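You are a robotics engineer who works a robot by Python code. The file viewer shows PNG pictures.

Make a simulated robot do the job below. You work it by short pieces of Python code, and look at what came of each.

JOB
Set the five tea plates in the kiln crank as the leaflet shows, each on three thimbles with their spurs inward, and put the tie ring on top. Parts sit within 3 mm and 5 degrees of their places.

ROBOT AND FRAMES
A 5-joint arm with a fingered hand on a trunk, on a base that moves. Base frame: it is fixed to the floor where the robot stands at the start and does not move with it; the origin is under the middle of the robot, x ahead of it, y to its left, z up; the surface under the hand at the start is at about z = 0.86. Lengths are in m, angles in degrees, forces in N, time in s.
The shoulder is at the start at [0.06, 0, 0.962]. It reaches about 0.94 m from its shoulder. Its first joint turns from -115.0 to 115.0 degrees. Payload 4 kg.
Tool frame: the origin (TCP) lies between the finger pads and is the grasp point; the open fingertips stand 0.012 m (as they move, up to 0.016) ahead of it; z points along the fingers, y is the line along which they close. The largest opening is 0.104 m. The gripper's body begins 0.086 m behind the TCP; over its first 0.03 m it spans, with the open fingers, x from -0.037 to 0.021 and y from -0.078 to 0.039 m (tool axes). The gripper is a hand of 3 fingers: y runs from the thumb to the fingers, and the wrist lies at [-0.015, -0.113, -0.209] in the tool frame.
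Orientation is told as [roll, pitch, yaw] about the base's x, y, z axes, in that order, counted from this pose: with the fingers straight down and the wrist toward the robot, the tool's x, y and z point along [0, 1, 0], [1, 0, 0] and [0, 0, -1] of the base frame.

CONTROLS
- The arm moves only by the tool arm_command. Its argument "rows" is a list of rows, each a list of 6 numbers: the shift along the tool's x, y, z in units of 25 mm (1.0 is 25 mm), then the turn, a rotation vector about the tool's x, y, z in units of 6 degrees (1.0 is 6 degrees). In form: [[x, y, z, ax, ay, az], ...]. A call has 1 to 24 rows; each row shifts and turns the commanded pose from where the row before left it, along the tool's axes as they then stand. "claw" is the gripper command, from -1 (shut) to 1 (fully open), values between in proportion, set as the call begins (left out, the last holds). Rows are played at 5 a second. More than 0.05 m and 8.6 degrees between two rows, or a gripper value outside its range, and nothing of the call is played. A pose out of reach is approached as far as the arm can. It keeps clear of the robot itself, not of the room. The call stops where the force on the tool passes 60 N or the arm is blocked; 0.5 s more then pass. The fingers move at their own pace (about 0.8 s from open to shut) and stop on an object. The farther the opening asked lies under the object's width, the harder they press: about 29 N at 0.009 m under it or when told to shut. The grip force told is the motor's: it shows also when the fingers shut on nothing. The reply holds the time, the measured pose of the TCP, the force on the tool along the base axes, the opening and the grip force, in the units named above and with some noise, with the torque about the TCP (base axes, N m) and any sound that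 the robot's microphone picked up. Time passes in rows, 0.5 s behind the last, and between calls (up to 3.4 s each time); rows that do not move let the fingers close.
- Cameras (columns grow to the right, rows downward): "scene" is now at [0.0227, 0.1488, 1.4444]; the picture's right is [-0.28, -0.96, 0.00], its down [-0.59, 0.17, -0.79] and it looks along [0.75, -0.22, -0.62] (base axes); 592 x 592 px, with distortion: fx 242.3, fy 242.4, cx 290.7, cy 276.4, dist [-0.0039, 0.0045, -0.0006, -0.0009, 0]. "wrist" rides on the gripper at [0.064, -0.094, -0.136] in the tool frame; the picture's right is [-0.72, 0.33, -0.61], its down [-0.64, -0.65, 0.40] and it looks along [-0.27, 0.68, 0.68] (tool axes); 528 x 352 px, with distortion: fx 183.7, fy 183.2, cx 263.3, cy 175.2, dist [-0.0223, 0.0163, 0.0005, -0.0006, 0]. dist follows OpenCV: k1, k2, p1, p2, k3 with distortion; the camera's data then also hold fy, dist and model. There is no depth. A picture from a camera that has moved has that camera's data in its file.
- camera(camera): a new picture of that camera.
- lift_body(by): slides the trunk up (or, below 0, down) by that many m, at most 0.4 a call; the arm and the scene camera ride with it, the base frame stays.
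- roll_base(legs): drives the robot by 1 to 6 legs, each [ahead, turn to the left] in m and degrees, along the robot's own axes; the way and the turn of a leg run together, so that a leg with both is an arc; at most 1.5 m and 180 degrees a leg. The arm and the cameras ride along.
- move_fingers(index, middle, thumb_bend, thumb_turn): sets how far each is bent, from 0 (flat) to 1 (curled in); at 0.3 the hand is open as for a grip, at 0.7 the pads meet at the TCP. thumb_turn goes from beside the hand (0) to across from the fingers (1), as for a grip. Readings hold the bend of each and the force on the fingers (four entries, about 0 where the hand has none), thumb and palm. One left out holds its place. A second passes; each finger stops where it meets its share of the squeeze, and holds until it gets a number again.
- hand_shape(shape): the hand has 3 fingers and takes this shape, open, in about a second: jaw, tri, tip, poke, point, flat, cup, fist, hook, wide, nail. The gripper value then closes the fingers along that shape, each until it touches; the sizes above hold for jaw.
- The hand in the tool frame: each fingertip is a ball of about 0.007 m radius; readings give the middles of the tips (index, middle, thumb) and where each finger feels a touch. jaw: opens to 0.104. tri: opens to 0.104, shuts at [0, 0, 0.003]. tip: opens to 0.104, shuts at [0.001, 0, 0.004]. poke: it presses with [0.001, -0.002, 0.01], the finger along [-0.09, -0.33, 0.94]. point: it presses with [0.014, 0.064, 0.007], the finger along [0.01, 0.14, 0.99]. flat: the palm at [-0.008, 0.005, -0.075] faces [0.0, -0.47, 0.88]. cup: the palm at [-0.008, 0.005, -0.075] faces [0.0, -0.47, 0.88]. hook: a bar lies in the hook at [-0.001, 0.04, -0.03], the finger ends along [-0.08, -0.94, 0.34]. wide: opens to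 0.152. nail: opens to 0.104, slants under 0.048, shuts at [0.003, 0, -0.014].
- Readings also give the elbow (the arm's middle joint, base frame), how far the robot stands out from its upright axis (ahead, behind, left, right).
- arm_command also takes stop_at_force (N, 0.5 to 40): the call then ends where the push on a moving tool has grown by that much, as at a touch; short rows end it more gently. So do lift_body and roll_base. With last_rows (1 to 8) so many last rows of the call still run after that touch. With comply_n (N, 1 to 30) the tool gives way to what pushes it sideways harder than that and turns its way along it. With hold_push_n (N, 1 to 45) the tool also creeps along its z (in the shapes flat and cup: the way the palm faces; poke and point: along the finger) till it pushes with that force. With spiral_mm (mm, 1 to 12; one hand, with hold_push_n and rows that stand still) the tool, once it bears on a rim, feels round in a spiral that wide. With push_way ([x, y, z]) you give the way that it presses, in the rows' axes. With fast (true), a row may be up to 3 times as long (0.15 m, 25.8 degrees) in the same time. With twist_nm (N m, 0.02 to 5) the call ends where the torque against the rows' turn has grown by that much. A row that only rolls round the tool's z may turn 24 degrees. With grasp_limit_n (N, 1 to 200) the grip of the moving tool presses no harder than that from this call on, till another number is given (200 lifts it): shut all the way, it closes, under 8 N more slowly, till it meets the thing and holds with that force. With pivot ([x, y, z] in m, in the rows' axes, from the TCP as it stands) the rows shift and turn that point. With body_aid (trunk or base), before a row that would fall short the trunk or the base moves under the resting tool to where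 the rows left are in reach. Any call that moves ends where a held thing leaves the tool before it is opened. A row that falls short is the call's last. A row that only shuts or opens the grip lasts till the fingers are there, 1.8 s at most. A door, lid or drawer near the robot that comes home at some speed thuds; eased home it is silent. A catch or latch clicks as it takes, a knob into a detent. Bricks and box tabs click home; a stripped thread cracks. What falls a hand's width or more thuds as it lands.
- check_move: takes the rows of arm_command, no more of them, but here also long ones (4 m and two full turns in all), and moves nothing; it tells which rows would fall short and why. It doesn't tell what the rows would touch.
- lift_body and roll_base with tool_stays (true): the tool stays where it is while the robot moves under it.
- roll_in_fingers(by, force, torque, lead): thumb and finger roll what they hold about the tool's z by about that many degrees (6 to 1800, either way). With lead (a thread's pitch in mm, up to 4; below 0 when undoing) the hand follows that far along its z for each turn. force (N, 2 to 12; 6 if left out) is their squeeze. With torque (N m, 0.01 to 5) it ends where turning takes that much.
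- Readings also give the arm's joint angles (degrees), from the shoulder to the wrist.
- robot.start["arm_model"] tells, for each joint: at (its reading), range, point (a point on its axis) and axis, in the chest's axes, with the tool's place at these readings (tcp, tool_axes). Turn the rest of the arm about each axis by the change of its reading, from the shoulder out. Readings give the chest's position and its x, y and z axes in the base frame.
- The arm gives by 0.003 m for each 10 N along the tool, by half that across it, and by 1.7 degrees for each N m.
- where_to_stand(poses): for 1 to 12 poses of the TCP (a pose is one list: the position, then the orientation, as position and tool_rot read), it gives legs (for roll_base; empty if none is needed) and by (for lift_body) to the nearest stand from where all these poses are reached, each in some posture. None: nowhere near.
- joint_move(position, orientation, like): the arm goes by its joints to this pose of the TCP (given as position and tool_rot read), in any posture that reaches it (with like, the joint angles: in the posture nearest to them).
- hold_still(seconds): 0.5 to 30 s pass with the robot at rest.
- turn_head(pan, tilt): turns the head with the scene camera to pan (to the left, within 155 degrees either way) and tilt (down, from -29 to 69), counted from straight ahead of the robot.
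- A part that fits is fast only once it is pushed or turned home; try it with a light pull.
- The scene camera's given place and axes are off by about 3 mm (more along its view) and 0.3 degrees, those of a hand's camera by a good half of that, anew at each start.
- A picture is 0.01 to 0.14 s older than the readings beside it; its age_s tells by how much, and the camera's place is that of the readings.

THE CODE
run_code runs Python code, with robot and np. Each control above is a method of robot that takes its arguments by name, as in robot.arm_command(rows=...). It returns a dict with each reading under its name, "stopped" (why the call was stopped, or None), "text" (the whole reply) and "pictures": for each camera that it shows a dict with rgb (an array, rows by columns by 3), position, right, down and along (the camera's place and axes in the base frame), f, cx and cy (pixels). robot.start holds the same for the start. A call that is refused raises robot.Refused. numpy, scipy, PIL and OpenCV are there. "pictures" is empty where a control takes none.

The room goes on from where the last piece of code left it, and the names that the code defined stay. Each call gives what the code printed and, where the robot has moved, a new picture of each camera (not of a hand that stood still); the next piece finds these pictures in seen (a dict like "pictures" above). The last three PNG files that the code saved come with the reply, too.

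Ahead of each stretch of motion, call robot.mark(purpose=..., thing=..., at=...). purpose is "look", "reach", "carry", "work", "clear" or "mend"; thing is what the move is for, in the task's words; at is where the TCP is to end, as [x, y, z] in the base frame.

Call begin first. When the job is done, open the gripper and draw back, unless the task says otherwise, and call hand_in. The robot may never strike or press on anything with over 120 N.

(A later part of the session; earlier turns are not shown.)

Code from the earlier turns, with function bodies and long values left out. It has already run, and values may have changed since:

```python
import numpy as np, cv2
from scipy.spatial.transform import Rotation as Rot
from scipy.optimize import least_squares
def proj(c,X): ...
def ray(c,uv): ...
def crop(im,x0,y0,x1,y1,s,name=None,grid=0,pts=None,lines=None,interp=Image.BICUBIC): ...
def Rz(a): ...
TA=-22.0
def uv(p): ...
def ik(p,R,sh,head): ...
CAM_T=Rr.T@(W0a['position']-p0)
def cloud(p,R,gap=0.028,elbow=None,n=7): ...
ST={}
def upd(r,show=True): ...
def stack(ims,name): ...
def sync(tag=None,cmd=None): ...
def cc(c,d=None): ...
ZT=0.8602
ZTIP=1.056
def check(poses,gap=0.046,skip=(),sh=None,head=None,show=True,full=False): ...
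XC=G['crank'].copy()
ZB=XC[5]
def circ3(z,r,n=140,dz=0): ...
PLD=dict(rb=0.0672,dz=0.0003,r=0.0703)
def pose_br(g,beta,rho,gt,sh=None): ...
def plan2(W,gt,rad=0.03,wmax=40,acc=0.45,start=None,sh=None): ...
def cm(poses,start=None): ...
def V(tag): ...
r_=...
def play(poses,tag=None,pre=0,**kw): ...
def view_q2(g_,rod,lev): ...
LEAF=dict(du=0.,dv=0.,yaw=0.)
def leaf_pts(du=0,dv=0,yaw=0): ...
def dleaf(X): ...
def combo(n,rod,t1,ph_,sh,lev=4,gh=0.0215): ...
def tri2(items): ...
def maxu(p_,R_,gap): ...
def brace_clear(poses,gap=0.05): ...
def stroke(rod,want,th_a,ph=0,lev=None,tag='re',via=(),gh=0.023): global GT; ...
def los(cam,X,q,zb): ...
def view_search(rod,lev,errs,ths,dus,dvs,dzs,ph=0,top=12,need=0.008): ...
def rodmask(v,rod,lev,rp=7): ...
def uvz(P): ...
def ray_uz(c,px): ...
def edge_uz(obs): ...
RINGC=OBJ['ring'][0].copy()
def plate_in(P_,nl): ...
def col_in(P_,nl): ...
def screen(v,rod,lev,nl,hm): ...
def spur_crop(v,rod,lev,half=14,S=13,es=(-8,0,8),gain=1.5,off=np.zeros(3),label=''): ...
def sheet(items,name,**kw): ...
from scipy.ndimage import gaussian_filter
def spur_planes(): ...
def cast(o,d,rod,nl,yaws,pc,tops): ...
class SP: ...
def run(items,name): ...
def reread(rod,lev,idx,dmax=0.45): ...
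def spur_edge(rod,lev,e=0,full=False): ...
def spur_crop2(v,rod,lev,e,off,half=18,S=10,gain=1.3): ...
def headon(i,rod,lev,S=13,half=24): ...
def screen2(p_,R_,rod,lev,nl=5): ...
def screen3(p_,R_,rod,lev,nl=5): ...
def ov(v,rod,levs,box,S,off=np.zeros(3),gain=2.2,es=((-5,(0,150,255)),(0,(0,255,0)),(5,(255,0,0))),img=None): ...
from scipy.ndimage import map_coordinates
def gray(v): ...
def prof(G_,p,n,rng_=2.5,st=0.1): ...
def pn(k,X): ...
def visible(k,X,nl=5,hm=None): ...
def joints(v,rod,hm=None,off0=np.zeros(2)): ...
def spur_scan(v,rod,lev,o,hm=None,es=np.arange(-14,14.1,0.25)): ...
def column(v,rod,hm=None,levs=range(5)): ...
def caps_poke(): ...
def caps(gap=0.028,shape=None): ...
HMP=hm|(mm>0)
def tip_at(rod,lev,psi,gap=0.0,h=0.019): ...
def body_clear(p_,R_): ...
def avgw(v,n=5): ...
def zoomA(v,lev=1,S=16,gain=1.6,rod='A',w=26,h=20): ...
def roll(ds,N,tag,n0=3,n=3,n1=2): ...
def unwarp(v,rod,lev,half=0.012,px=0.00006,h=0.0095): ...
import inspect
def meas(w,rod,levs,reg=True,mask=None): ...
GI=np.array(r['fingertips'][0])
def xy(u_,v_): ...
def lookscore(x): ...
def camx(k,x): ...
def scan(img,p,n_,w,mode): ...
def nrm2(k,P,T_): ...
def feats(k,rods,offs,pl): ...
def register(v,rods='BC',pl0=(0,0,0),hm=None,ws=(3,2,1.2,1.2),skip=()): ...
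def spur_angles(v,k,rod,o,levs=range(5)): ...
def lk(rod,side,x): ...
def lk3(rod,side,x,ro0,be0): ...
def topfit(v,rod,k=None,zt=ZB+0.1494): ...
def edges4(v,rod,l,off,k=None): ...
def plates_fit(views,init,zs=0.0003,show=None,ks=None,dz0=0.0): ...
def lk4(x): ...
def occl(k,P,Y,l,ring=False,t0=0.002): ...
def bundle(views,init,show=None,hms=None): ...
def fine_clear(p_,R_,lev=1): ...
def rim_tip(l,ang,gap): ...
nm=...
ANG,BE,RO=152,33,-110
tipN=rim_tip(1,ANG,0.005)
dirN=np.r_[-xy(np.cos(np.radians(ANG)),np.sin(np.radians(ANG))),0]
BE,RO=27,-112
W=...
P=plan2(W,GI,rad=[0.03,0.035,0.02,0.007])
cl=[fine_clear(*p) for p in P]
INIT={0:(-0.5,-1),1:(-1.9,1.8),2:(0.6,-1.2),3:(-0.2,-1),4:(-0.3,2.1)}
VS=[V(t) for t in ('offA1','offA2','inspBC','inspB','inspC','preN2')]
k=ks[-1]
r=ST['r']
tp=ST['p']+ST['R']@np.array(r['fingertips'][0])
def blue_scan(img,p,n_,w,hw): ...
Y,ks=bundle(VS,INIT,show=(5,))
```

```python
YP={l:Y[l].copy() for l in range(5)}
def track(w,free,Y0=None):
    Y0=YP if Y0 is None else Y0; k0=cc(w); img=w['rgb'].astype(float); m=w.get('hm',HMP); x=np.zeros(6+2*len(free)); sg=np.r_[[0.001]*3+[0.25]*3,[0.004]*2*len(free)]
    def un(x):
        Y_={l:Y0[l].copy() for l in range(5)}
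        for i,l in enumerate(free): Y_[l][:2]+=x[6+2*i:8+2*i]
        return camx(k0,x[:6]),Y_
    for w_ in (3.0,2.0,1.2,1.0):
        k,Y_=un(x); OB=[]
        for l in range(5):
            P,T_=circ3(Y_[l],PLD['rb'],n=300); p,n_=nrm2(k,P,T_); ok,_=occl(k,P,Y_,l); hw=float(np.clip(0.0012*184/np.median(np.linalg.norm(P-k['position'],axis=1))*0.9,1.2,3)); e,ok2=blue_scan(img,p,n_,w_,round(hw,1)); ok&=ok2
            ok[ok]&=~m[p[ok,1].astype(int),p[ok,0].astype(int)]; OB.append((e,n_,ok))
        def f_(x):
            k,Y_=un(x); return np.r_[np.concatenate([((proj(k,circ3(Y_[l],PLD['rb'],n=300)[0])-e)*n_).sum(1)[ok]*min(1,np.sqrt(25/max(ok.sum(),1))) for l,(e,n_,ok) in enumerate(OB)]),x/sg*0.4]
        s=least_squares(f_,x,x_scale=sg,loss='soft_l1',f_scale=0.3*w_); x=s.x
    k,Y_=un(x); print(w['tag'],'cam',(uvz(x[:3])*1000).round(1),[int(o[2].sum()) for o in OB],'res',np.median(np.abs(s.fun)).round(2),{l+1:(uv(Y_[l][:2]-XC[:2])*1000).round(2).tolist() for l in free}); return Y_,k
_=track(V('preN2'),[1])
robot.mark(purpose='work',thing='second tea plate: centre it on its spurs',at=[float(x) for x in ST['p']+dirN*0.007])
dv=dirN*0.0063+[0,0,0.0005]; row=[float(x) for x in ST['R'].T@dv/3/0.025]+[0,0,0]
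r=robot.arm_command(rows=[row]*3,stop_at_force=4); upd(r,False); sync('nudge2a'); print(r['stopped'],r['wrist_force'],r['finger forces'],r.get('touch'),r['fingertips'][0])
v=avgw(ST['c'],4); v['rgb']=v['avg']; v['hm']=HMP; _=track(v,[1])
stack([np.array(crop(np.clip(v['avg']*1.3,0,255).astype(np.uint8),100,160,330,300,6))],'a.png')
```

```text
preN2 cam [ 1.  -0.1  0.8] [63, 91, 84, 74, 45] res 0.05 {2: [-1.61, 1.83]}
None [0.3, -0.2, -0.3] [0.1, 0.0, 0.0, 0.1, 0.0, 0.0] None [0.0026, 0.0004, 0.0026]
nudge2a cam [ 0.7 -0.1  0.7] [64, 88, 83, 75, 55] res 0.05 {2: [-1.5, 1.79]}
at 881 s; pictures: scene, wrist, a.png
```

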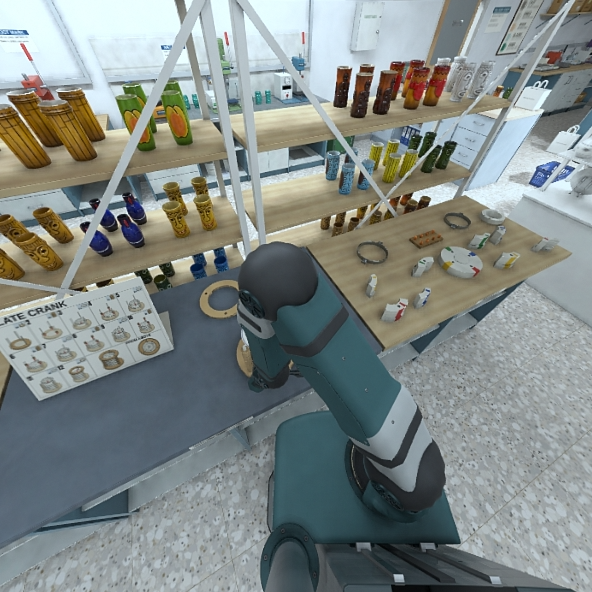

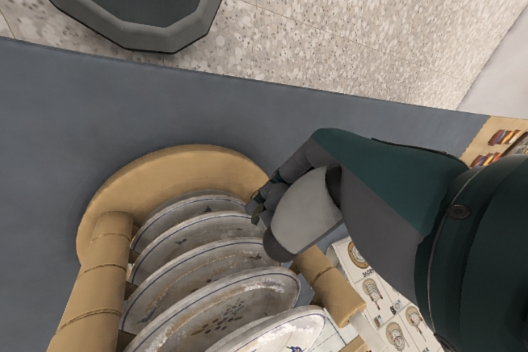

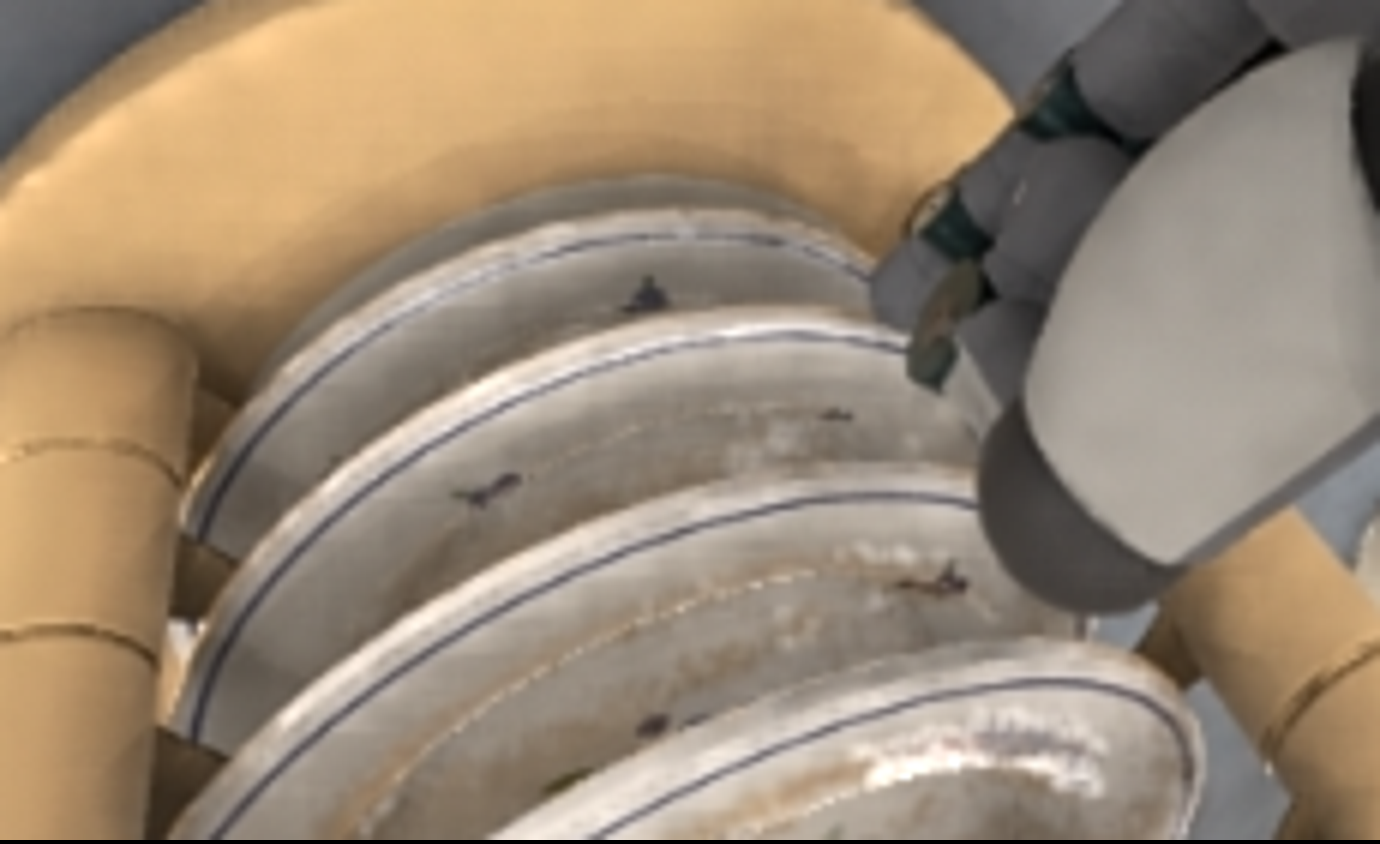

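```python
dv=dirN*0.0023; row=[float(x) for x in ST['R'].T@dv/2/0.025]+[0,0,0]
r=robot.arm_command(rows=[row]*2,stop_at_force=4); upd(r,False); sync('nudge2b'); print(r['stopped'],r['wrist_force'],r['finger forces'],r.get('touch'),r['fingertips'][0])
v=avgw(ST['c'],4); v['rgb']=v['avg']; v['hm']=HMP; Yn,_=track(v,[1])
stack([np.array(crop(np.clip(v['avg']*1.3,0,255).astype(np.uint8),100,160,330,300,6))],'a.png')
```

```text
None [-1.1, 0.9, 0.4] [0.4, 0.0, 0.1, 0.1, 0.0, 0.0] [[0.0012, -0.0021, 0.0088], None, None] [0.0013, 0.0007, 0.0032]
nudge2b cam [ 0.7 -0.4  0.6] [52, 84, 79, 84, 62] res 0.05 {2: [-0.16, 1.1]}
at 882 s; pictures: scene, wrist, a.png
```

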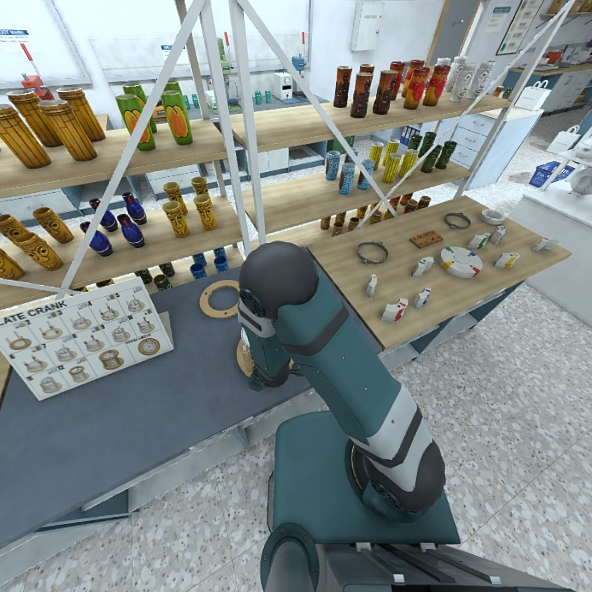

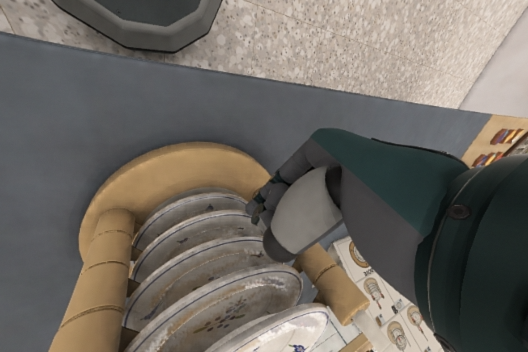

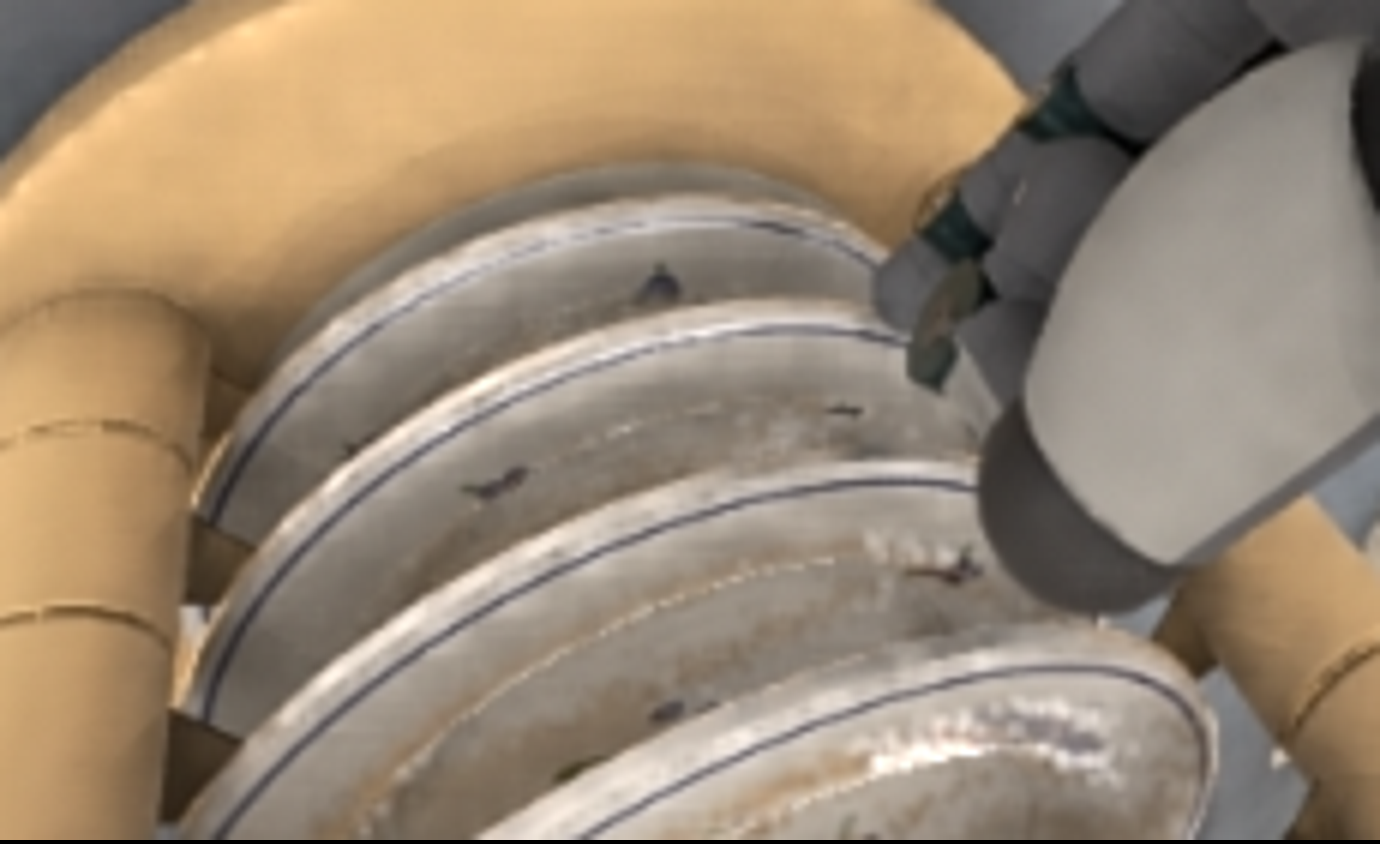

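```python
YP[1]=Yn[1].copy()
RG=dict(ro=0.1033,ri=0.0695,t=0.0114,rh=0.0056,rc=0.0866)
def ring_geo(c,Rr,cam,G=None):
    """c: centre of the top face, Rr: ring axes (x toward a hole). returns (name,P,T,usable)"""
    G=RG if G is None else G; out=[]; cl=Rr.T@(cam-c); a=np.radians(np.arange(0,360,3.)); e=np.c_[np.cos(a),np.sin(a),0*a]; T_=np.c_[-np.sin(a),np.cos(a),0*a]
    for nm,r_,sgn in (('out',G['ro'],1),('in',G['ri'],-1)):
        face=sgn*((cl[:2]-r_*e[:,:2])*e[:,:2]).sum(1)/np.linalg.norm(cl-r_*e,axis=1)
        out.append((nm+'T',c+(r_*e-[0,0,0.0003])@Rr.T,T_@Rr.T,face<-0.03)); out.append((nm+'B',c+(r_*e-[0,0,G['t']-0.0003])@Rr.T,T_@Rr.T,face>0.12))
    a2=np.radians(np.arange(0,360,20.)); e2=np.c_[np.cos(a2),np.sin(a2),0*a2]
    for j in range(3):
        h=G['rc']*np.array([np.cos(j*2*np.pi/3),np.sin(j*2*np.pi/3),0]); out.append((f'h{j}',c+(h+G['rh']*e2)@Rr.T,np.c_[-np.sin(a2),np.cos(a2),0*a2]@Rr.T,np.ones(len(a2),bool)))
    return out
def ring_fit(views,ks,c0,R0_,free=(1,1,0,0,0,1),ws=(4,2.5,1.5,1.2),dims=False,show=None,skip=(),mask=None,sg=(0.005,0.005,0.003,3,3,5)):
    x=np.zeros(9); sg=np.r_[np.where(np.array(free)>0,sg,1e-6),[0.0005 if dims else 1e-7]*3]
    def un(x): G=dict(RG); G['ro']+=x[6]; G['ri']+=x[7]; G['rh']+=x[8]; return c0+x[:3],Rot.from_rotvec(np.radians(x[3:6])).as_matrix()@R0_,G
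    for w_ in ws:
        c,Rr,G=un(x); OB=[]
        for w,k in zip(views,ks):
            img=w['rgb'].astype(float); m=w.get('hm',HMP) if mask is None else mask; ob=[]; cam=np.array(k['position'])
            for nm,P,T_,use in ring_geo(c,Rr,cam,G):
                p,n_=nrm2(k,P,T_); dd=P-cam; dd/=np.linalg.norm(dd,axis=1)[:,None]; ok=use&(p[:,0]>5)&(p[:,0]<522)&(p[:,1]>5)&(p[:,1]<346)&(dd@np.array(k['along'])>0.45)&(nm not in skip)
                if c[2]<0.95: ok&=occl(k,P,YP,-1)[0]
                ok[ok]&=~m[p[ok,1].astype(int),p[ok,0].astype(int)]; e,s_=scan(img,p,n_,min(w_,2.5) if nm[0]=='h' else w_,'edge'); ob.append((e,n_,ok&(s_>15)))
            OB.append(ob)
        def f_(x):
            c,Rr,G=un(x); return np.r_[np.concatenate([((proj(k,P)-e)*n_).sum(1)[ok]*(0.5 if nm[-1]=='B' else 1) for k,ob in zip(ks,OB) for (nm,P,T_,_),(e,n_,ok) in zip(ring_geo(c,Rr,np.array(k['position']),G),ob)]),x/sg*0.5]
        s=least_squares(f_,x,x_scale=sg,loss='cauchy',f_scale=0.3*w_); x=s.x
    c,Rr,G=un(x); n_=Rr[:,2]
    print('ring c uvz',uvz(c).round(4),'hole yaw (table)',round(np.degrees(np.arctan2(Rr[1,0],Rr[0,0]))-TA,2),'tilt uv',np.degrees(uv(n_[:2])).round(2),'res',np.median(np.abs(s.fun)).round(2),{k_:round(v_,4) for k_,v_ in G.items()} if dims else '',[[int(o[2].sum()) for o in ob] for ob in OB])
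    if show: stack([np.array(crop(np.clip(views[i]['rgb']*1.3,0,255),0,0,528,352,3,pts=[q for e,n_,ok in OB[i] for q in e[ok]])) for i in range(len(views))][:2],show)
    return c,Rr,G
c0=np.r_[RINGC[:2],0.8716]; RR0=Rz(TA+52)
for i in (0,1,3,4): ring_fit([VS[i]],[ks[i]],c0,RR0)
RC,RR,G_=ring_fit([VS[i] for i in (0,4,1,3)],[ks[i] for i in (0,4,1,3)],c0,RR0,dims=True,show='a.png')
```

```text
ring c uvz [0.9234 0.1471 0.8716] hole yaw (table) 50.29 tilt uv [-0.  0.] res 0.14  [[29, 5, 41, 35, 0, 18, 18]]
ring c uvz [0.9239 0.1469 0.8716] hole yaw (table) 50.24 tilt uv [-0.  0.] res 0.13  [[34, 9, 41, 45, 0, 18, 18]]
ring c uvz [0.924  0.1462 0.8716] hole yaw (table) 50.03 tilt uv [-0.  0.] res 0.1  [[13, 27, 24, 5, 0, 0, 18]]
ring c uvz [0.9235 0.1476 0.8716] hole yaw (table) 50.28 tilt uv [-0. -0.] res 0.1  [[34, 29, 50, 47, 18, 18, 0]]
ring c uvz [0.9236 0.1471 0.8716] hole yaw (table) 50.26 tilt uv [ 0. -0.] res 0.14 {'ro': np.float64(0.1039), 'ri': np.float64(0.0697), 't': 0.0114, 'rh': np.float64(0.0056), 'rc': 0.0866} [[29, 3, 41, 35, 0, 18, 18], [35, 31, 50, 48, 18, 18, 0], [34, 9, 41, 43, 0, 18, 18], [13, 27, 24, 4, 0, 0, 18]]
at 882 s; pictures: none, as the robot has not moved
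```

```python
from scipy.optimize import brentq
RG.update(ro=0.1039,ri=0.0697)
def lvl(g,ro,I_,T_):
    gt=(I_+T_)/2; ax=(I_-T_)/np.linalg.norm(I_-T_)
    be=brentq(lambda b_:(pose_br(g,b_,ro,gt)[1]@ax)[2],-10,85); p_,R_=pose_br(g,be,ro,gt)[:2]; a_=R_@ax
    return p_,R_,be,np.degrees(np.arctan2(a_[1],a_[0]))-TA
I0=np.array([0.006,0.0627,0.001]); T0=np.array([0,-0.0627,0.001]); M0=np.array([-0.011,0.0605,0.002])
sv=(ST['shape'],ST['ptips'].copy()); ST['shape']='wide'; ST['ptips']=np.array([I0,M0,T0])
g=np.r_[RC[:2],ZT+0.008]
for ro in (-65,-60,-55,-50,-40,-20,0,3,6,10):
    p_,R_,be,yw=lvl(g,ro,I0,T0); c_=fine_clear(p_,R_); print(ro,'be',round(be,1),'yaw',round(yw,2),'tilt',round(np.degrees(np.arcsin(R_[2,0])),1),'mid h',round(((p_+R_@M0)[2]-ZT)*1000,1),c_[:2],np.round(c_[2]),'wrist',uvz(ik(p_,R_,ST['sh'],ST['head'])['wrist']).round(3),'cam',uvz(p_+R_@CAM_T).round(3))
for z in (ZB+0.158,ZTIP+0.025):
  for ro in (0,3,6):
    p_,R_,be,yw=lvl(np.r_[XC[:2],z],ro,I0,T0); c_=fine_clear(p_,R_); print('crank',ro,'be',round(be,1),'yaw',round(yw,2),c_[:2],np.round(c_[2]),'cam',uvz(p_+R_@CAM_T).round(3))
ST['shape'],ST['ptips']=sv
```

```text
-65 be 64.0 yaw 62.09 tilt -54.5 mid h 21.2 (-28.1, 'pl5:fore') [-39.  81.   0.  66.   0. -31. -65.] wrist [0.725 0.123 1.   ] cam [0.749 0.135 0.894]
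-60 be 59.3 yaw 59.5 tilt -48.1 mid h 19.9 (-14.3, 'rodA:fore') [-39.  80.   0.  64.   0. -23. -60.] wrist [0.738 0.124 1.018] cam [0.752 0.141 0.911]
-55 be 55.2 yaw 56.56 tilt -42.2 mid h 18.6 (-9.1, 'rodA:fore') [-39.  80.   0.  62.   0. -16. -55.] wrist [0.75  0.125 1.032] cam [0.756 0.147 0.925]
-50 be 51.6 yaw 53.34 tilt -36.9 mid h 17.3 (-2.4, 'rodA:fore') [-39.  80.   0.  59.   0. -10. -50.] wrist [0.762 0.125 1.044] cam [0.761 0.153 0.938]
-40 be 46.0 yaw 46.24 tilt -27.5 mid h 14.9 (9.9, 'rodA:fore') [-38.  81.   0.  53.   0.   0. -40.] wrist [0.782 0.124 1.06 ] cam [0.772 0.164 0.959]
-20 be 39.3 yaw 30.4 tilt -12.5 mid h 10.7 (20.6, 'rodA:fore') [-37.  84.   0.  43.   0.  13. -20.] wrist [0.808 0.118 1.076] cam [0.797 0.18  0.987]
0 be 37.0 yaw 13.61 tilt 0.0 mid h 7.0 (19.9, 'rodA:fore') [-36.  85.   0.  41.   0.  17.   0.] wrist [0.816 0.108 1.078] cam [0.818 0.188 1.005]
3 be 37.0 yaw 11.07 tilt 1.8 mid h 6.5 (19.2, 'rodA:fore') [-36.  85.   0.  41.   0.  17.   3.] wrist [0.815 0.106 1.078] cam [0.821 0.189 1.007]
6 be 37.0 yaw 8.54 tilt 3.6 mid h 5.9 (18.3, 'rodA:fore') [-36.  85.   0.  41.   0.  17.   6.] wrist [0.814 0.105 1.077] cam [0.824 0.189 1.008]
10 be 37.1 yaw 5.18 tilt 6.0 mid h 5.2 (16.9, 'rodA:fore') [-36.  84.   0.  42.   0.  16.  10.] wrist [0.813 0.102 1.076] cam [0.827 0.189 1.011]
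crank 0 be 37.0 yaw 10.95 (6.3, 'colA:ftip') [-33.  22.   0. 136.   0. -15.  -0.] cam [0.508 0.112 1.176]
crank 3 be 37.0 yaw 8.31 (6.9, 'colA:ftip') [-33.  22.   0. 136.   0. -15.   3.] cam [0.511 0.113 1.178]
crank 6 be 37.0 yaw 5.68 (6.7, 'colA:ftip') [-33.  22.   0. 136.   0. -15.   6.] cam [0.514 0.113 1.18 ]
crank 0 be 37.0 yaw 10.95 (23.4, 'rodA:ftip') [-33.  15.   0. 136.   0.  -7.  -0.] cam [0.508 0.112 1.217]
crank 3 be 37.0 yaw 8.31 (23.6, 'rodA:ftip') [-33.  15.   0. 136.   0.  -7.   3.] cam [0.511 0.113 1.219]
crank 6 be 37.0 yaw 5.68 (24.1, 'rodA:ftip') [-33.  15.   0. 136.   0.  -8.   6.] cam [0.514 0.113 1.221]
at 882 s; pictures: none, as the robot has not moved
```

```python
def tool_ray(px):
    k=cc(V('rideLeaf')); w=V('rideLeaf'); d=ray(k,np.array([px[0]]),np.array([px[1]])); d=np.array(d).reshape(-1); return w['R'].T@(np.array(k['position'])-w['p']),w['R'].T@d
def at_x(px,x0): o,d=tool_ray(px); return o+d*(x0-o[0])/d[0]
print('outP5b thumb IP',at_x((100+285/2,520/2),0.0),'tip',at_x((100+257/2,531/2),0.0))
print('jaw thumb IP',at_x((100+(1135-856)/2,527/2),0.0),'tip',at_x((100+(1103-856)/2,553/2),0.0))
print('wide thumb IP',at_x((100+(1140-856)/2,(1275-704)/2),0.0),'tip',at_x((100+(1095-856)/2,(1348-704)/2),0.0))
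X,r_,nm=cloud(ST['p'],ST['R'],0.03,np.array(ST['r']['elbow']),n=5); print({n_:float(x_) for n_,x_ in zip(nm,r_)})
sv=(ST['shape'],ST['ptips'].copy()); ST['shape']='wide'
for yi,zi in ((0.0627,0.001),(0.070,-0.0035),(0.076,-0.008),(0.082,-0.014),(0.088,-0.021)):
    I_=np.array([0.006,yi,zi]); zt=0.003; T_=np.array([0,yi-np.sqrt(0.1254**2-0.006**2-(zi-zt)**2),zt]); M_=I_+[-0.017,-0.0015,0.001]; ST['ptips']=np.array([I_,M_,T_])
    roE=brentq(lambda ro:(lvl(g,ro,I_,T_)[1]@(M_-I_))[2]-0.0,-20,20)
    for roe in (0,4):
        ye=lvl(np.r_[XC[:2],ZB+0.158],roe,I_,T_); y0=lvl(g,roe,I_,T_)
        ros=brentq(lambda ro:lvl(g,ro,I_,T_)[3]-(ye[3]+50.56),-70,0); p_,R_,be,yw=lvl(g,ros,I_,T_); c_=fine_clear(p_,R_)
        print('index y',yi,'thumb y',T_[1].round(4),'ro_level',round(roE,1),'| end ro',roe,'be',round(y0[2],1),'elbow at crank',fine_clear(*ye[:2])[2][3].round(),'| start ro',round(ros,1),'be',round(be,1),'tilt',round(np.degrees(np.arcsin(R_[2,0])),1),c_[:2],'cam z',(p_+R_@CAM_T)[2].round(3))
ST['shape'],ST['ptips']=sv
```

```text
Traceback (most recent call last):
  File "code487", line 5, in <module>
    print('outP5b thumb IP',at_x((100+285/2,520/2),0.0),'tip',at_x((100+257/2,531/2),0.0))
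                            ~~~~^^^^^^^^^^^^^^^^^^^^^^^
  File "code487", line 4, in at_x
    def at_x(px,x0): o,d=tool_ray(px); return o+d*(x0-o[0])/d[0]
                         ~~~~~~~~^^^^
  File "code487", line 3, in tool_ray
    k=cc(V('rideLeaf')); w=V('rideLeaf'); d=ray(k,np.array([px[0]]),np.array([px[1]])); d=np.array(d).reshape(-1); return w['R'].T@(np.array(k['position'])-w['p']),w['R'].T@d
                                            ~~~^^^^^^^^^^^^^^^^^^^^^^^^^^^^^^^^^^^^^^^
TypeError: ray() takes 2 positional arguments but 3 were given
at 882 s; pictures: none, as the robot has not moved
```

```python
def tool_ray(px):
    w=V('rideLeaf'); k=cc(w); d=np.array(ray(k,np.array([px],float))).reshape(-1)[-3:]; return w['R'].T@(np.array(k['position'])-w['p']),w['R'].T@d
print('outP5b thumb IP',at_x((100+285/2,520/2),0.0),'tip',at_x((100+257/2,531/2),0.0))
print('jaw thumb IP',at_x((100+(1135-856)/2,527/2),0.0),'tip',at_x((100+(1103-856)/2,553/2),0.0))
print('wide thumb IP',at_x((100+(1140-856)/2,(1275-704)/2),0.0),'tip',at_x((100+(1095-856)/2,(1348-704)/2),0.0))
X,r_,nm=cloud(ST['p'],ST['R'],0.03,np.array(ST['r']['elbow']),n=5); print({str(n_):float(x_) for n_,x_ in zip(nm,r_)})
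sv=(ST['shape'],ST['ptips'].copy()); ST['shape']='wide'
try:
  for yi,zi in ((0.0627,0.001),(0.070,-0.0035),(0.076,-0.008),(0.082,-0.014),(0.088,-0.021)):
    I_=np.array([0.006,yi,zi]); zt=0.003; T_=np.array([0,yi-np.sqrt(0.1254**2-0.006**2-(zi-zt)**2),zt]); M_=I_+[-0.017,-0.0015,0.001]; ST['ptips']=np.array([I_,M_,T_])
    roE=brentq(lambda ro:(lvl(g,ro,I_,T_)[1]@(M_-I_))[2]-0.0,-20,20)
    for roe in (0,4):
        ye=lvl(np.r_[XC[:2],ZB+0.158],roe,I_,T_); y0=lvl(g,roe,I_,T_)
        ros=brentq(lambda ro:lvl(g,ro,I_,T_)[3]-(ye[3]+50.56),-70,0); p_,R_,be,yw=lvl(g,ros,I_,T_); c_=fine_clear(p_,R_)
        print('index y',yi,'thumb y',T_[1].round(4),'ro_level',round(roE,1),'| end ro',roe,'be',round(y0[2],1),'elbow at crank',fine_clear(*ye[:2])[2][3].round(),'| start ro',round(ros,1),'be',round(be,1),'tilt',round(np.degrees(np.arcsin(R_[2,0])),1),c_[:2],'cam z',(p_+R_@CAM_T)[2].round(3))
finally: ST['shape'],ST['ptips']=sv
```

```text
outP5b thumb IP [ 0.     -0.0527 -0.0173] tip [ 0.     -0.0554 -0.0001]
jaw thumb IP [ 0.     -0.055  -0.0152] tip [ 0.     -0.0633 -0.0003]
wide thumb IP [ 0.     -0.0691 -0.0291] tip [ 0.     -0.0878 -0.0206]
{'flange': 0.036, 'palm': 0.019, 'cam': 0.01, 'wrist': 0.052, 'thumb': 0.009, 'finger': 0.01, 'itip': 0.007, 'fore': 0.075}
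index y 0.0627 thumb y -0.0625 ro_level -5.6 | end ro 0 be 36.1 elbow at crank 135.0 | start ro -62.4 be 60.6 tilt -50.5 (-15.1, 'pl5:fore') cam z 0.906
index y 0.0627 thumb y -0.0625 ro_level -5.6 | end ro 4 be 36.0 elbow at crank 136.0 | start ro -56.2 be 55.2 tilt -43.0 (-8.3, 'rodA:fore') cam z 0.925
index y 0.07 thumb y -0.0551 ro_level -5.5 | end ro 0 be 34.0 elbow at crank 135.0 | start ro -60.5 be 56.7 tilt -46.7 (-15.5, 'rodA:fore') cam z 0.917
index y 0.07 thumb y -0.0551 ro_level -5.5 | end ro 4 be 34.0 elbow at crank 135.0 | start ro -54.7 be 51.9 tilt -40.0 (-6.7, 'rodA:fore') cam z 0.934
index y 0.076 thumb y -0.0488 ro_level -5.5 | end ro 0 be 32.0 elbow at crank 135.0 | start ro -58.7 be 53.0 tilt -43.0 (-13.6, 'rodA:fore') cam z 0.928
index y 0.076 thumb y -0.0488 ro_level -5.5 | end ro 4 be 31.9 elbow at crank 135.0 | start ro -53.4 be 48.5 tilt -37.0 (-2.9, 'rodA:fore') cam z 0.943
index y 0.082 thumb y -0.0421 ro_level -5.4 | end ro 0 be 29.2 elbow at crank 134.0 | start ro -56.7 be 48.0 tilt -38.4 (-6.0, 'rodA:fore') cam z 0.941
index y 0.082 thumb y -0.0421 ro_level -5.4 | end ro 4 be 29.2 elbow at crank 135.0 | start ro -51.7 be 44.1 tilt -33.1 (4.6, 'rodA:fore') cam z 0.954
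index y 0.088 thumb y -0.0349 ro_level -5.3 | end ro 0 be 26.0 elbow at crank 133.0 | start ro -54.7 be 42.3 tilt -33.4 (5.4, 'rodA:fore') cam z 0.956
index y 0.088 thumb y -0.0349 ro_level -5.3 | end ro 4 be 25.9 elbow at crank 133.0 | start ro -50.0 be 39.0 tilt -28.8 (13.6, 'rodA:fore') cam z 0.966
at 882 s; pictures: none, as the robot has not moved
```

```python
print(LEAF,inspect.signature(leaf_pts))
try:
    LP=np.array(leaf_pts()); print(LP.shape); LU=np.array([uvz(q) for q in LP.reshape(-1,3)]); print(LU.min(0),LU.max(0)); lo=LU[LU[:,2]<0.885]; print(lo[np.argsort(lo[:,1])[:6]])
except Exception as e: print(repr(e))
def drag_path(c,psi,dpsi,rad=0.0,rho=0.087,n=40):
    """hole at angle psi (base, deg); returns hole path and ring centres for a turn by dpsi"""
    c=np.array(c[:2],float); H=[]; C=[]; r_=RG['rc']
    for i in range(n+1):
        a=np.radians(psi+dpsi*i/n); er=np.array([np.cos(a),np.sin(a)]); H.append(c+r_*er); C.append(c.copy())
        a=np.radians(psi+dpsi*(i+0.5)/n); er=np.array([np.cos(a),np.sin(a)]); c=c+np.array([-er[1],er[0]])*np.radians(dpsi/n)*rho**2/r_+er*rad/n
    return np.array(H),np.array(C)
psi1=np.degrees(np.arctan2(RR[1,0],RR[0,0]))+120
sv=(ST['shape'],ST['ptips'].copy())
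for rad in (0,0.015,0.03):
    H,C=drag_path(RC,psi1,-44,rad); ST['shape']='wide'; ST['ptips']=np.array([I0,M0,T0])
    a_=lvl(np.r_[C[-1],ZT+0.008],0,I0,T0); b_=lvl(np.r_[XC[:2],ZB+0.158],0,I0,T0); c_=fine_clear(*a_[:2]); ST['shape'],ST['ptips']=sv
    print(rad,'hole',uv(H[0]),uv(H[-1]),'centre end',uv(C[-1]),'in-air yaw',round(b_[3]-a_[3],1),'pick',c_[:2],np.round(c_[2]))
H,C=drag_path(RC,psi1,-44,0.015)
for be in (15,22,30):
  for ro in (-60,-30,0):
    o=[]
    for h in (H[0],H[-1]):
        p_,R_=pose_br(np.r_[h,0.8716+0.0042],be,ro,GI)[:2]; c_=fine_clear(p_,R_); X,r_,nm=cloud(p_,R_,0.03,None,n=9); nm=np.array(nm); o.append((c_[:2],round(((X[:,2]-r_)[nm!='itip'].min()-0.8716)*1000,1)))
    print(be,ro,o,'finger lean',round(np.degrees(np.arccos(-(R_@np.array([-0.1,-0.55,0.83]))[2]))))
```

```text
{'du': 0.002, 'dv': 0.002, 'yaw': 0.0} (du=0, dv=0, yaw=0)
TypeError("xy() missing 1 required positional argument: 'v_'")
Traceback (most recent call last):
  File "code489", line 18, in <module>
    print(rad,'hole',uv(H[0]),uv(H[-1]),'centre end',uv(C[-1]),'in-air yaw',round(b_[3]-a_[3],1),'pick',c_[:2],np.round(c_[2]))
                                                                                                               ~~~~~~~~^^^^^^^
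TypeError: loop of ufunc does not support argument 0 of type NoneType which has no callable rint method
at 882 s; pictures: none, as the robot has not moved
```

```python
def xy(u_,v_=None):
    q=np.array([u_,v_],float) if v_ is not None else np.array(u_,float)
    return q[...,:2]@Rz(TA)[:2,:2].T
ST['shape'],ST['ptips']=sv; print(ST['shape'],xy(0.6,0.1),xy([0.6,0.1]))
LP=leaf_pts(); LP=np.array(LP[0] if isinstance(LP,tuple) else LP); print(LP.shape); LU=np.array([uvz(q) for q in LP.reshape(-1,3)]); print(LU.min(0),LU.max(0)); lo=LU[LU[:,2]<0.885]; print(lo[np.argsort(lo[:,1])[:6]])
def with_wide(fn):
    sv=(ST['shape'],ST['ptips'].copy()); ST['shape']='wide'; ST['ptips']=np.array([I0,M0,T0])
    try: return fn()
    finally: ST['shape'],ST['ptips']=sv
for rad in (0,0.015,0.03,0.045):
    H,C=drag_path(RC,psi1,-44,rad)
    a_=lvl(np.r_[C[-1],ZT+0.008],0,I0,T0); b_=lvl(np.r_[XC[:2],ZB+0.158],0,I0,T0); c_=with_wide(lambda:fine_clear(*a_[:2]))
    print(rad,'hole',uv(H[0]),uv(H[-1]),'centre end',uv(C[-1]),'in-air yaw',round(b_[3]-a_[3],1),'pick',c_)
H,C=drag_path(RC,psi1,-44,0.03)
for be in (15,22,30,38):
  for ro in (-60,-30,0):
    o=[]
    for h in (H[0],H[-1]):
        p_,R_=pose_br(np.r_[h,0.8716+0.0042],be,ro,GI)[:2]; c_=fine_clear(p_,R_); X,r_,nm=cloud(p_,R_,0.03,None,n=9); nm=np.array(nm); o.append((c_[:2],None if c_[2] is None else round(c_[2][3]),round(((X[:,2]-r_)[nm!='itip'].min()-0.8716)*1000,1)))
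    print(be,ro,o,'finger lean',round(np.degrees(np.arccos(-(R_@np.array([-0.1,-0.55,0.83]))[2]))))
```

```text
poke [ 0.5938 -0.132 ] [ 0.5938 -0.132 ]
(44, 3)
[0.769  0.378  0.8602] [0.92   0.797  1.1235]
[[0.769  0.378  0.8602]
 [0.769  0.378  0.8602]
 [0.769  0.4129 0.8602]
 [0.769  0.4478 0.8602]
 [0.769  0.4828 0.8602]
 [0.769  0.5177 0.8602]]
0 hole [0.8382 0.1618] [0.9068 0.2727] centre end [0.958  0.2028] in-air yaw -6.1 pick (-99, 'ik', None)
0.015 hole [0.8382 0.1618] [0.8944 0.2804] centre end [0.9456 0.2105] in-air yaw -6.8 pick (-99, 'ik', None)
0.03 hole [0.8382 0.1618] [0.8819 0.2881] centre end [0.9332 0.2182] in-air yaw -7.6 pick (-99, 'ik', None)
0.045 hole [0.8382 0.1618] [0.8695 0.2958] centre end [0.9207 0.2259] in-air yaw -8.4 pick (37.3, 'rodA:fore', array([-41.7875,  92.7598,   0.    ,  24.5793,   0.    ,  25.6615,   0.    ]))
15 -60 [((62.7, 'bench:itip'), 42, np.float64(-1.5)), ((-99, 'ik'), None, np.float64(-1.5))] finger lean 65
15 -30 [((62.7, 'bench:itip'), 38, np.float64(0.7)), ((-99, 'ik'), None, np.float64(0.7))] finger lean 59
15 0 [((56.4, 'rodA:fore'), 40, np.float64(1.6)), ((-99, 'ik'), None, np.float64(1.6))] finger lean 56
22 -60 [((57.8, 'pl5:cam'), 56, np.float64(-0.3)), ((-99, 'ik'), None, np.float64(-0.3))] finger lean 63
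22 -30 [((59.9, 'rodA:fore'), 53, np.float64(3.0)), ((-99, 'ik'), None, np.float64(3.0))] finger lean 54
22 0 [((50.3, 'rodA:fore'), 55, np.float64(4.3)), ((-99, 'ik'), None, np.float64(4.3))] finger lean 49
30 -60 [((43.3, 'pl5:cam'), 67, np.float64(1.1)), ((-99, 'ik'), None, np.float64(1.1))] finger lean 61
30 -30 [((43.3, 'rodA:fore'), 65, np.float64(5.5)), ((-99, 'ik'), None, np.float64(5.5))] finger lean 48
30 0 [((31.5, 'rodA:fore'), 66, np.float64(7.2)), ((-99, 'ik'), None, np.float64(7.2))] finger lean 41
38 -60 [((29.6, 'pl4:cam'), 75, np.float64(2.3)), ((72.4, 'rodC:fore'), 42, np.float64(2.3))] finger lean 60
38 -30 [((22.0, 'rodA:fore'), 74, np.float64(7.7)), ((70.4, 'rodC:fore'), 39, np.float64(7.7))] finger lean 43
38 0 [((7.6, 'rodA:fore'), 75, np.float64(9.8)), ((70.1, 'rodC:fore'), 41, np.float64(9.8))] finger lean 33
at 882 s; pictures: none, as the robot has not moved
```

```python
def tract(c,psi,dirn,L,rho=0.087,n=200):
    r_=RG['rc']; h=np.array(c[:2])+r_*np.array([np.cos(np.radians(psi)),np.sin(np.radians(psi))]); al=np.radians(psi-dirn); al=2*np.arctan(np.tan(al/2)*np.exp(-L*r_/(rho**2+r_**2))); ps=dirn+np.degrees(al)
    h2=h+L*np.array([np.cos(np.radians(dirn)),np.sin(np.radians(dirn))]); return h,h2,h2-r_*np.array([np.cos(np.radians(ps)),np.sin(np.radians(ps))]),ps
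def need(c,ps,ro=-2):
    """hole angle error at the crank after a level carry (deg)"""
    e=ps+lvl(np.r_[XC[:2],ZB+0.158],ro,I0,T0)[3]-lvl(np.r_[c[:2],ZT+0.008],ro,I0,T0)[3]-XC[2]; return (e+60)%120-60
for dn in (84,87,90):
    L=brentq(lambda L:need(*tract(RC,psi1,dn+TA,L)[2:]),0.05,0.22); h,h2,c2,ps=tract(RC,psi1,dn+TA,L); a_=lvl(np.r_[c2,ZT+0.008],-2,I0,T0)
    print(dn,'L',round(L,4),'hole end',uv(h2),'centre',uv(c2),'turn',round(ps-psi1,1),with_wide(lambda:fine_clear(*a_[:2])))
    P=[pose_br(np.r_[h+(h2-h)*t,0.8758],33,-12,GI)[:2] for t in (0,0.5,1)]; check(P,skip=('ring','table'))
BE,RO=33,-12; H1=tract(RC,psi1,87+TA,0.1)[0]; tipH=np.r_[H1,0.8716+0.022]; tnow=ST['p']+ST['R']@GI
W=[[*(tnow-dirN*0.022+[0,0,0.003]),27,-112,0.07],[*xy(0.514,0.145),0.948,22,-109,0.12],[*xy(0.555,0.218),0.975,15,-100,0.2],[*xy(0.72,0.22),0.98,18,-62,0.25],[*(tipH+[0,0,0.035]),BE-2,RO-4,0.2],[*tipH,BE,RO,0.08]]
P=plan2(W,GI,rad=[0.008,0.025,0.035,0.06,0.025]); check(P[2:]); cl=[fine_clear(*p) for p in P]; print([c_[:2] for c_ in cl],max(c_[2][3] for c_ in cl)); cm(P)
```

```text
84 L 0.1421 hole end [0.8531 0.3031] centre [0.9076 0.2358] turn -41.3 (50.0, 'rodA:fore', array([-42.8572,  87.9635,   0.    ,  34.322 ,   0.    ,  20.6407,  -2.    ]))
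3 rows; joint margins [ 62.  72.  40.  93. 160.] | clear: rodA 28(fore@0) sA 37(wrist@0) leaf 41(palm@2) pl 53(fore@0) rodC 81(fore@2)
87 L 0.1444 hole end [0.8458 0.306 ] centre [0.9007 0.239 ] turn -40.9 (54.1, 'rodA:fore', array([-43.2456,  85.9954,   0.    ,  38.4078,   0.    ,  18.523 ,  -2.    ]))
3 rows; joint margins [ 62.  74.  43.  94. 160.] | clear: rodA 28(fore@0) leaf 35(palm@2) sA 37(wrist@0) pl 53(fore@0) rodC 84(fore@2)
90 L 0.1472 hole end [0.8382 0.309 ] centre [0.8937 0.2424] turn -40.5 (57.7, 'rodA:fore', array([-43.6517,  84.2619,   0.    ,  42.0446,   0.    ,  16.6197,  -2.    ]))
3 rows; joint margins [ 62.  75.  46.  96. 160.] | clear: rodA 28(fore@0) leaf 30(palm@2) sA 37(wrist@0) pl 53(fore@0) rodC 87(fore@2)
19 rows; joint margins [51. 52.  5. 92. 62.] | clear: ring 15(itip@18) table 26(itip@18) sC 28(itip@1) rodC 37(itip@1) pl 39(itip@0)
[(22.2, 'colC:finger'), (31.9, 'colC:itip'), (31.7, 'colC:itip'), (29.7, 'colC:itip'), (32.8, 'colC:thumb'), (36.1, 'colC:thumb'), (37.6, 'colC:thumb'), (47.6, 'colC:thumb'), (58.4, 'pl5:thumb'), (65.3, 'pl5:thumb'), (72.1, 'pl5:thumb'), (77.9, 'pl5:thumb'), (82.4, 'pl5:thumb'), (86.3, 'pl5:thumb'), (91.7, 'pl5:thumb'), (88.7, 'bench:itip'), (85.3, 'rodA:wrist'), (75.3, 'rodA:wrist'), (60.7, 'rodA:wrist'), (47.6, 'rodA:fore'), (40.2, 'rodA:fore')] 143.25072665596375
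every row is in reach
fingertips at the last pose, as now bent (base frame): [[0.841, -0.166, 0.892], [0.84, -0.171, 0.943], [0.84, -0.157, 0.936]]
at 882 s; pictures: scene, wrist
```

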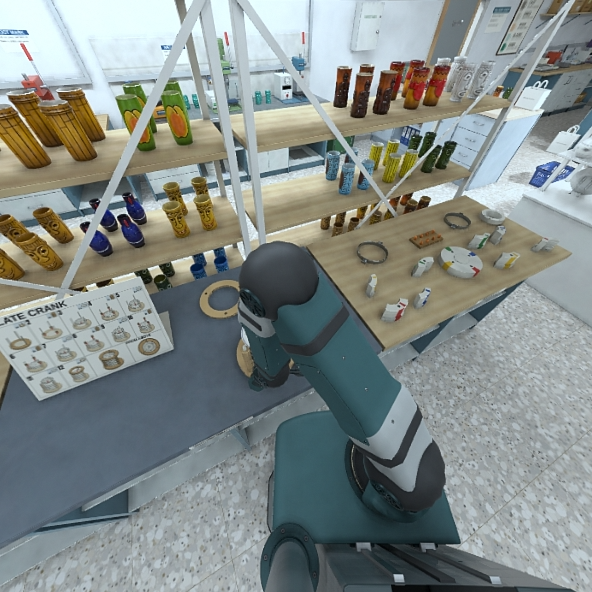

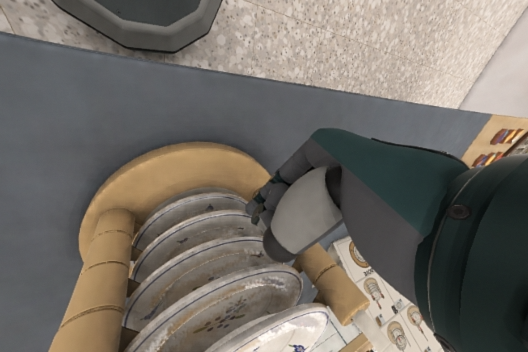

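```python
robot.mark(purpose='reach',thing='tie ring: its near hole',at=[float(x) for x in P[-1][0]])
r=play(P,'hovH'); v=avgw(ST['c'],3); v['rgb']=v['avg']; v['hm']=HMP; print(r['fingertips'][0],r['bend'])
c1,R1,_=ring_fit([v],[cc(v)],RC,RR,free=(1,1,1,0,0,1),show='a.png')
tp=ST['p']+ST['R']@np.array(r['fingertips'][0]); hole=c1+R1@(RG['rc']*np.array([np.cos(2*np.pi/3),np.sin(2*np.pi/3),0])); print('hole - tip mm',uvz(hole-tp)*1000)
```

```text
t 887.0 F [-0.1, 0.0, -0.4] gap 0.0 0.1  {'stops so far': 1}
  err mm [ 0.1 -0.2 -1.2] deg [ 0.16  0.15 -0.19]
[0.0013, 0.0007, 0.0032] [0.71, 0.93, 1.0, 1.0]
ring c uvz [0.9232 0.1455 0.8725] hole yaw (table) 49.96 tilt uv [ 0. -0.] res 0.09  [[41, 30, 19, 6, 5, 18, 0]]
hole - tip mm [ -3.1444   0.1439 -19.0978]
at 887 s; pictures: scene, wrist, a.png
```

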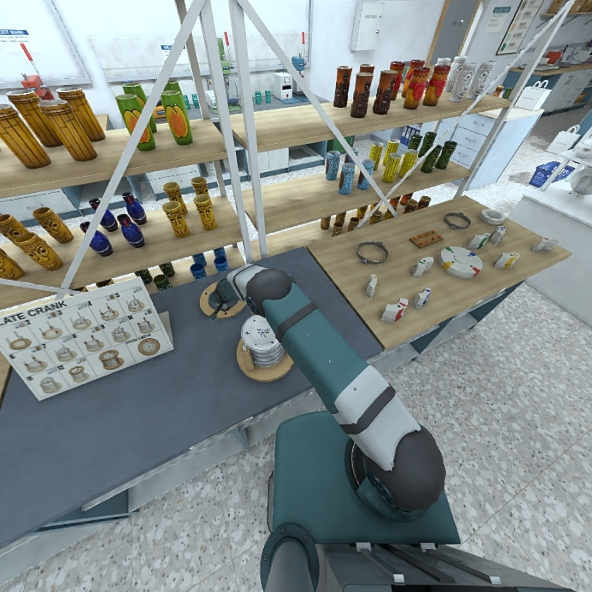

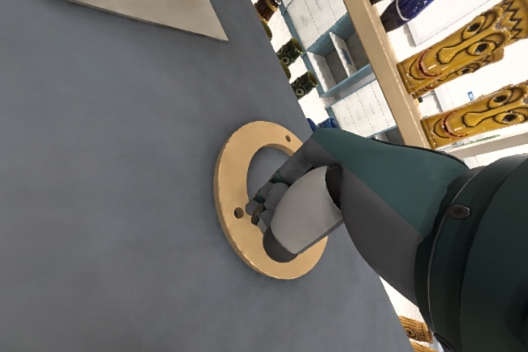

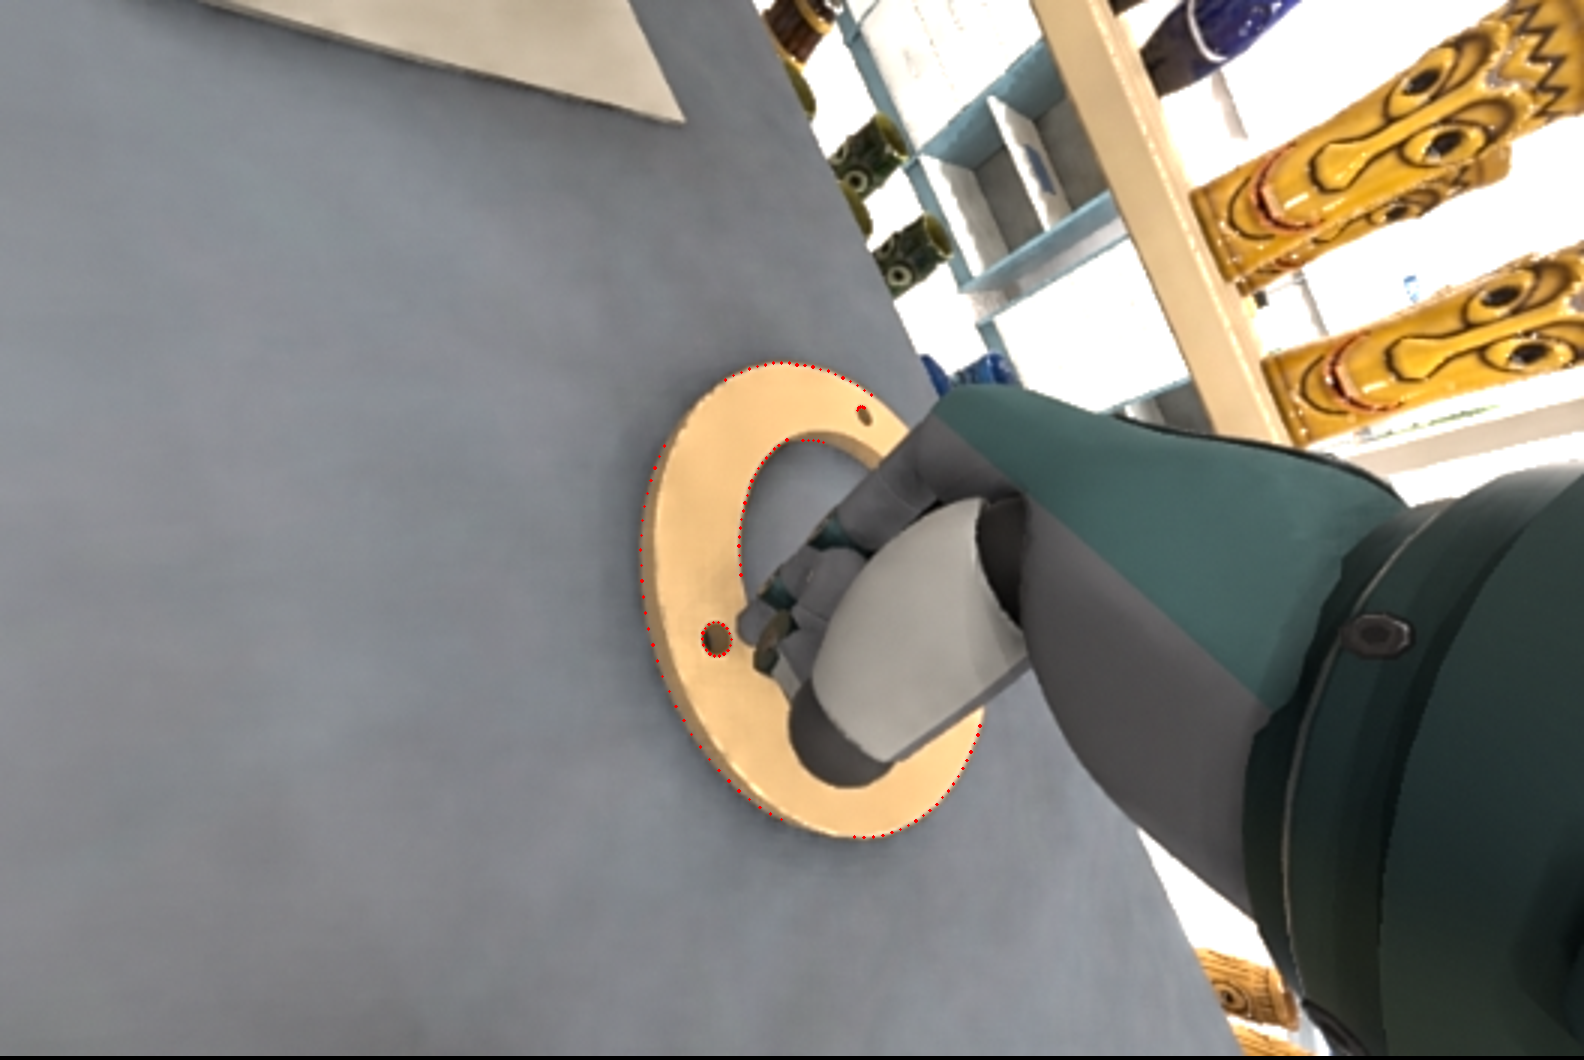

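```python
GI=np.array([0.0018,0.0003,0.003]); ST['ptips'][0]=GI; tp=ST['p']+ST['R']@GI; dv=hole-tp; print(uvz(dv)*1000)
steps=[np.r_[dv[:2]*0.6,-0.004],np.r_[dv[:2]*0.4,-0.004]]+[np.r_[0,0,-0.002]]*5
r=robot.arm_command(rows=[[float(x) for x in ST['R'].T@s_/0.025]+[0,0,0] for s_ in steps],stop_at_force=2.5); upd(r,False); sync('inH'); print(r['stopped'],r['wrist_force'],r['finger forces'],r.get('touch'),r['fingertips'][0],r['bend'])
v=avgw(ST['c'],3); v['rgb']=v['avg']; v['hm']=HMP
c1,R1,_=ring_fit([v],[cc(v)],c1,R1,free=(1,1,1,0,0,1))
tp=ST['p']+ST['R']@np.array(r['fingertips'][0]); hole=c1+R1@(RG['rc']*np.array([np.cos(2*np.pi/3),np.sin(2*np.pi/3),0])); print('hole - tip mm',uvz(hole-tp)*1000)
stack([np.array(crop(np.clip(v['avg']*1.3,0,255).astype(np.uint8),200,160,310,260,10))],'a.png')
```

```text
[ -2.5827  -0.178  -19.2734]
None [0.9, -1.6, 1.9] [2.3, 0.1, 0.0, 0.1, 0.0, 0.0] [[0.0066, 0.0004, 0.0048], None, None] [0.0022, -0.001, 0.0027] [0.71, 0.93, 1.0, 1.0]
ring c uvz [0.9229 0.1452 0.872 ] hole yaw (table) 49.96 tilt uv [ 0. -0.] res 0.05  [[42, 32, 14, 5, 0, 0, 0]]
hole - tip mm [ 0.6026 -0.1462 -2.8888]
at 889 s; pictures: scene, wrist, a.png
```

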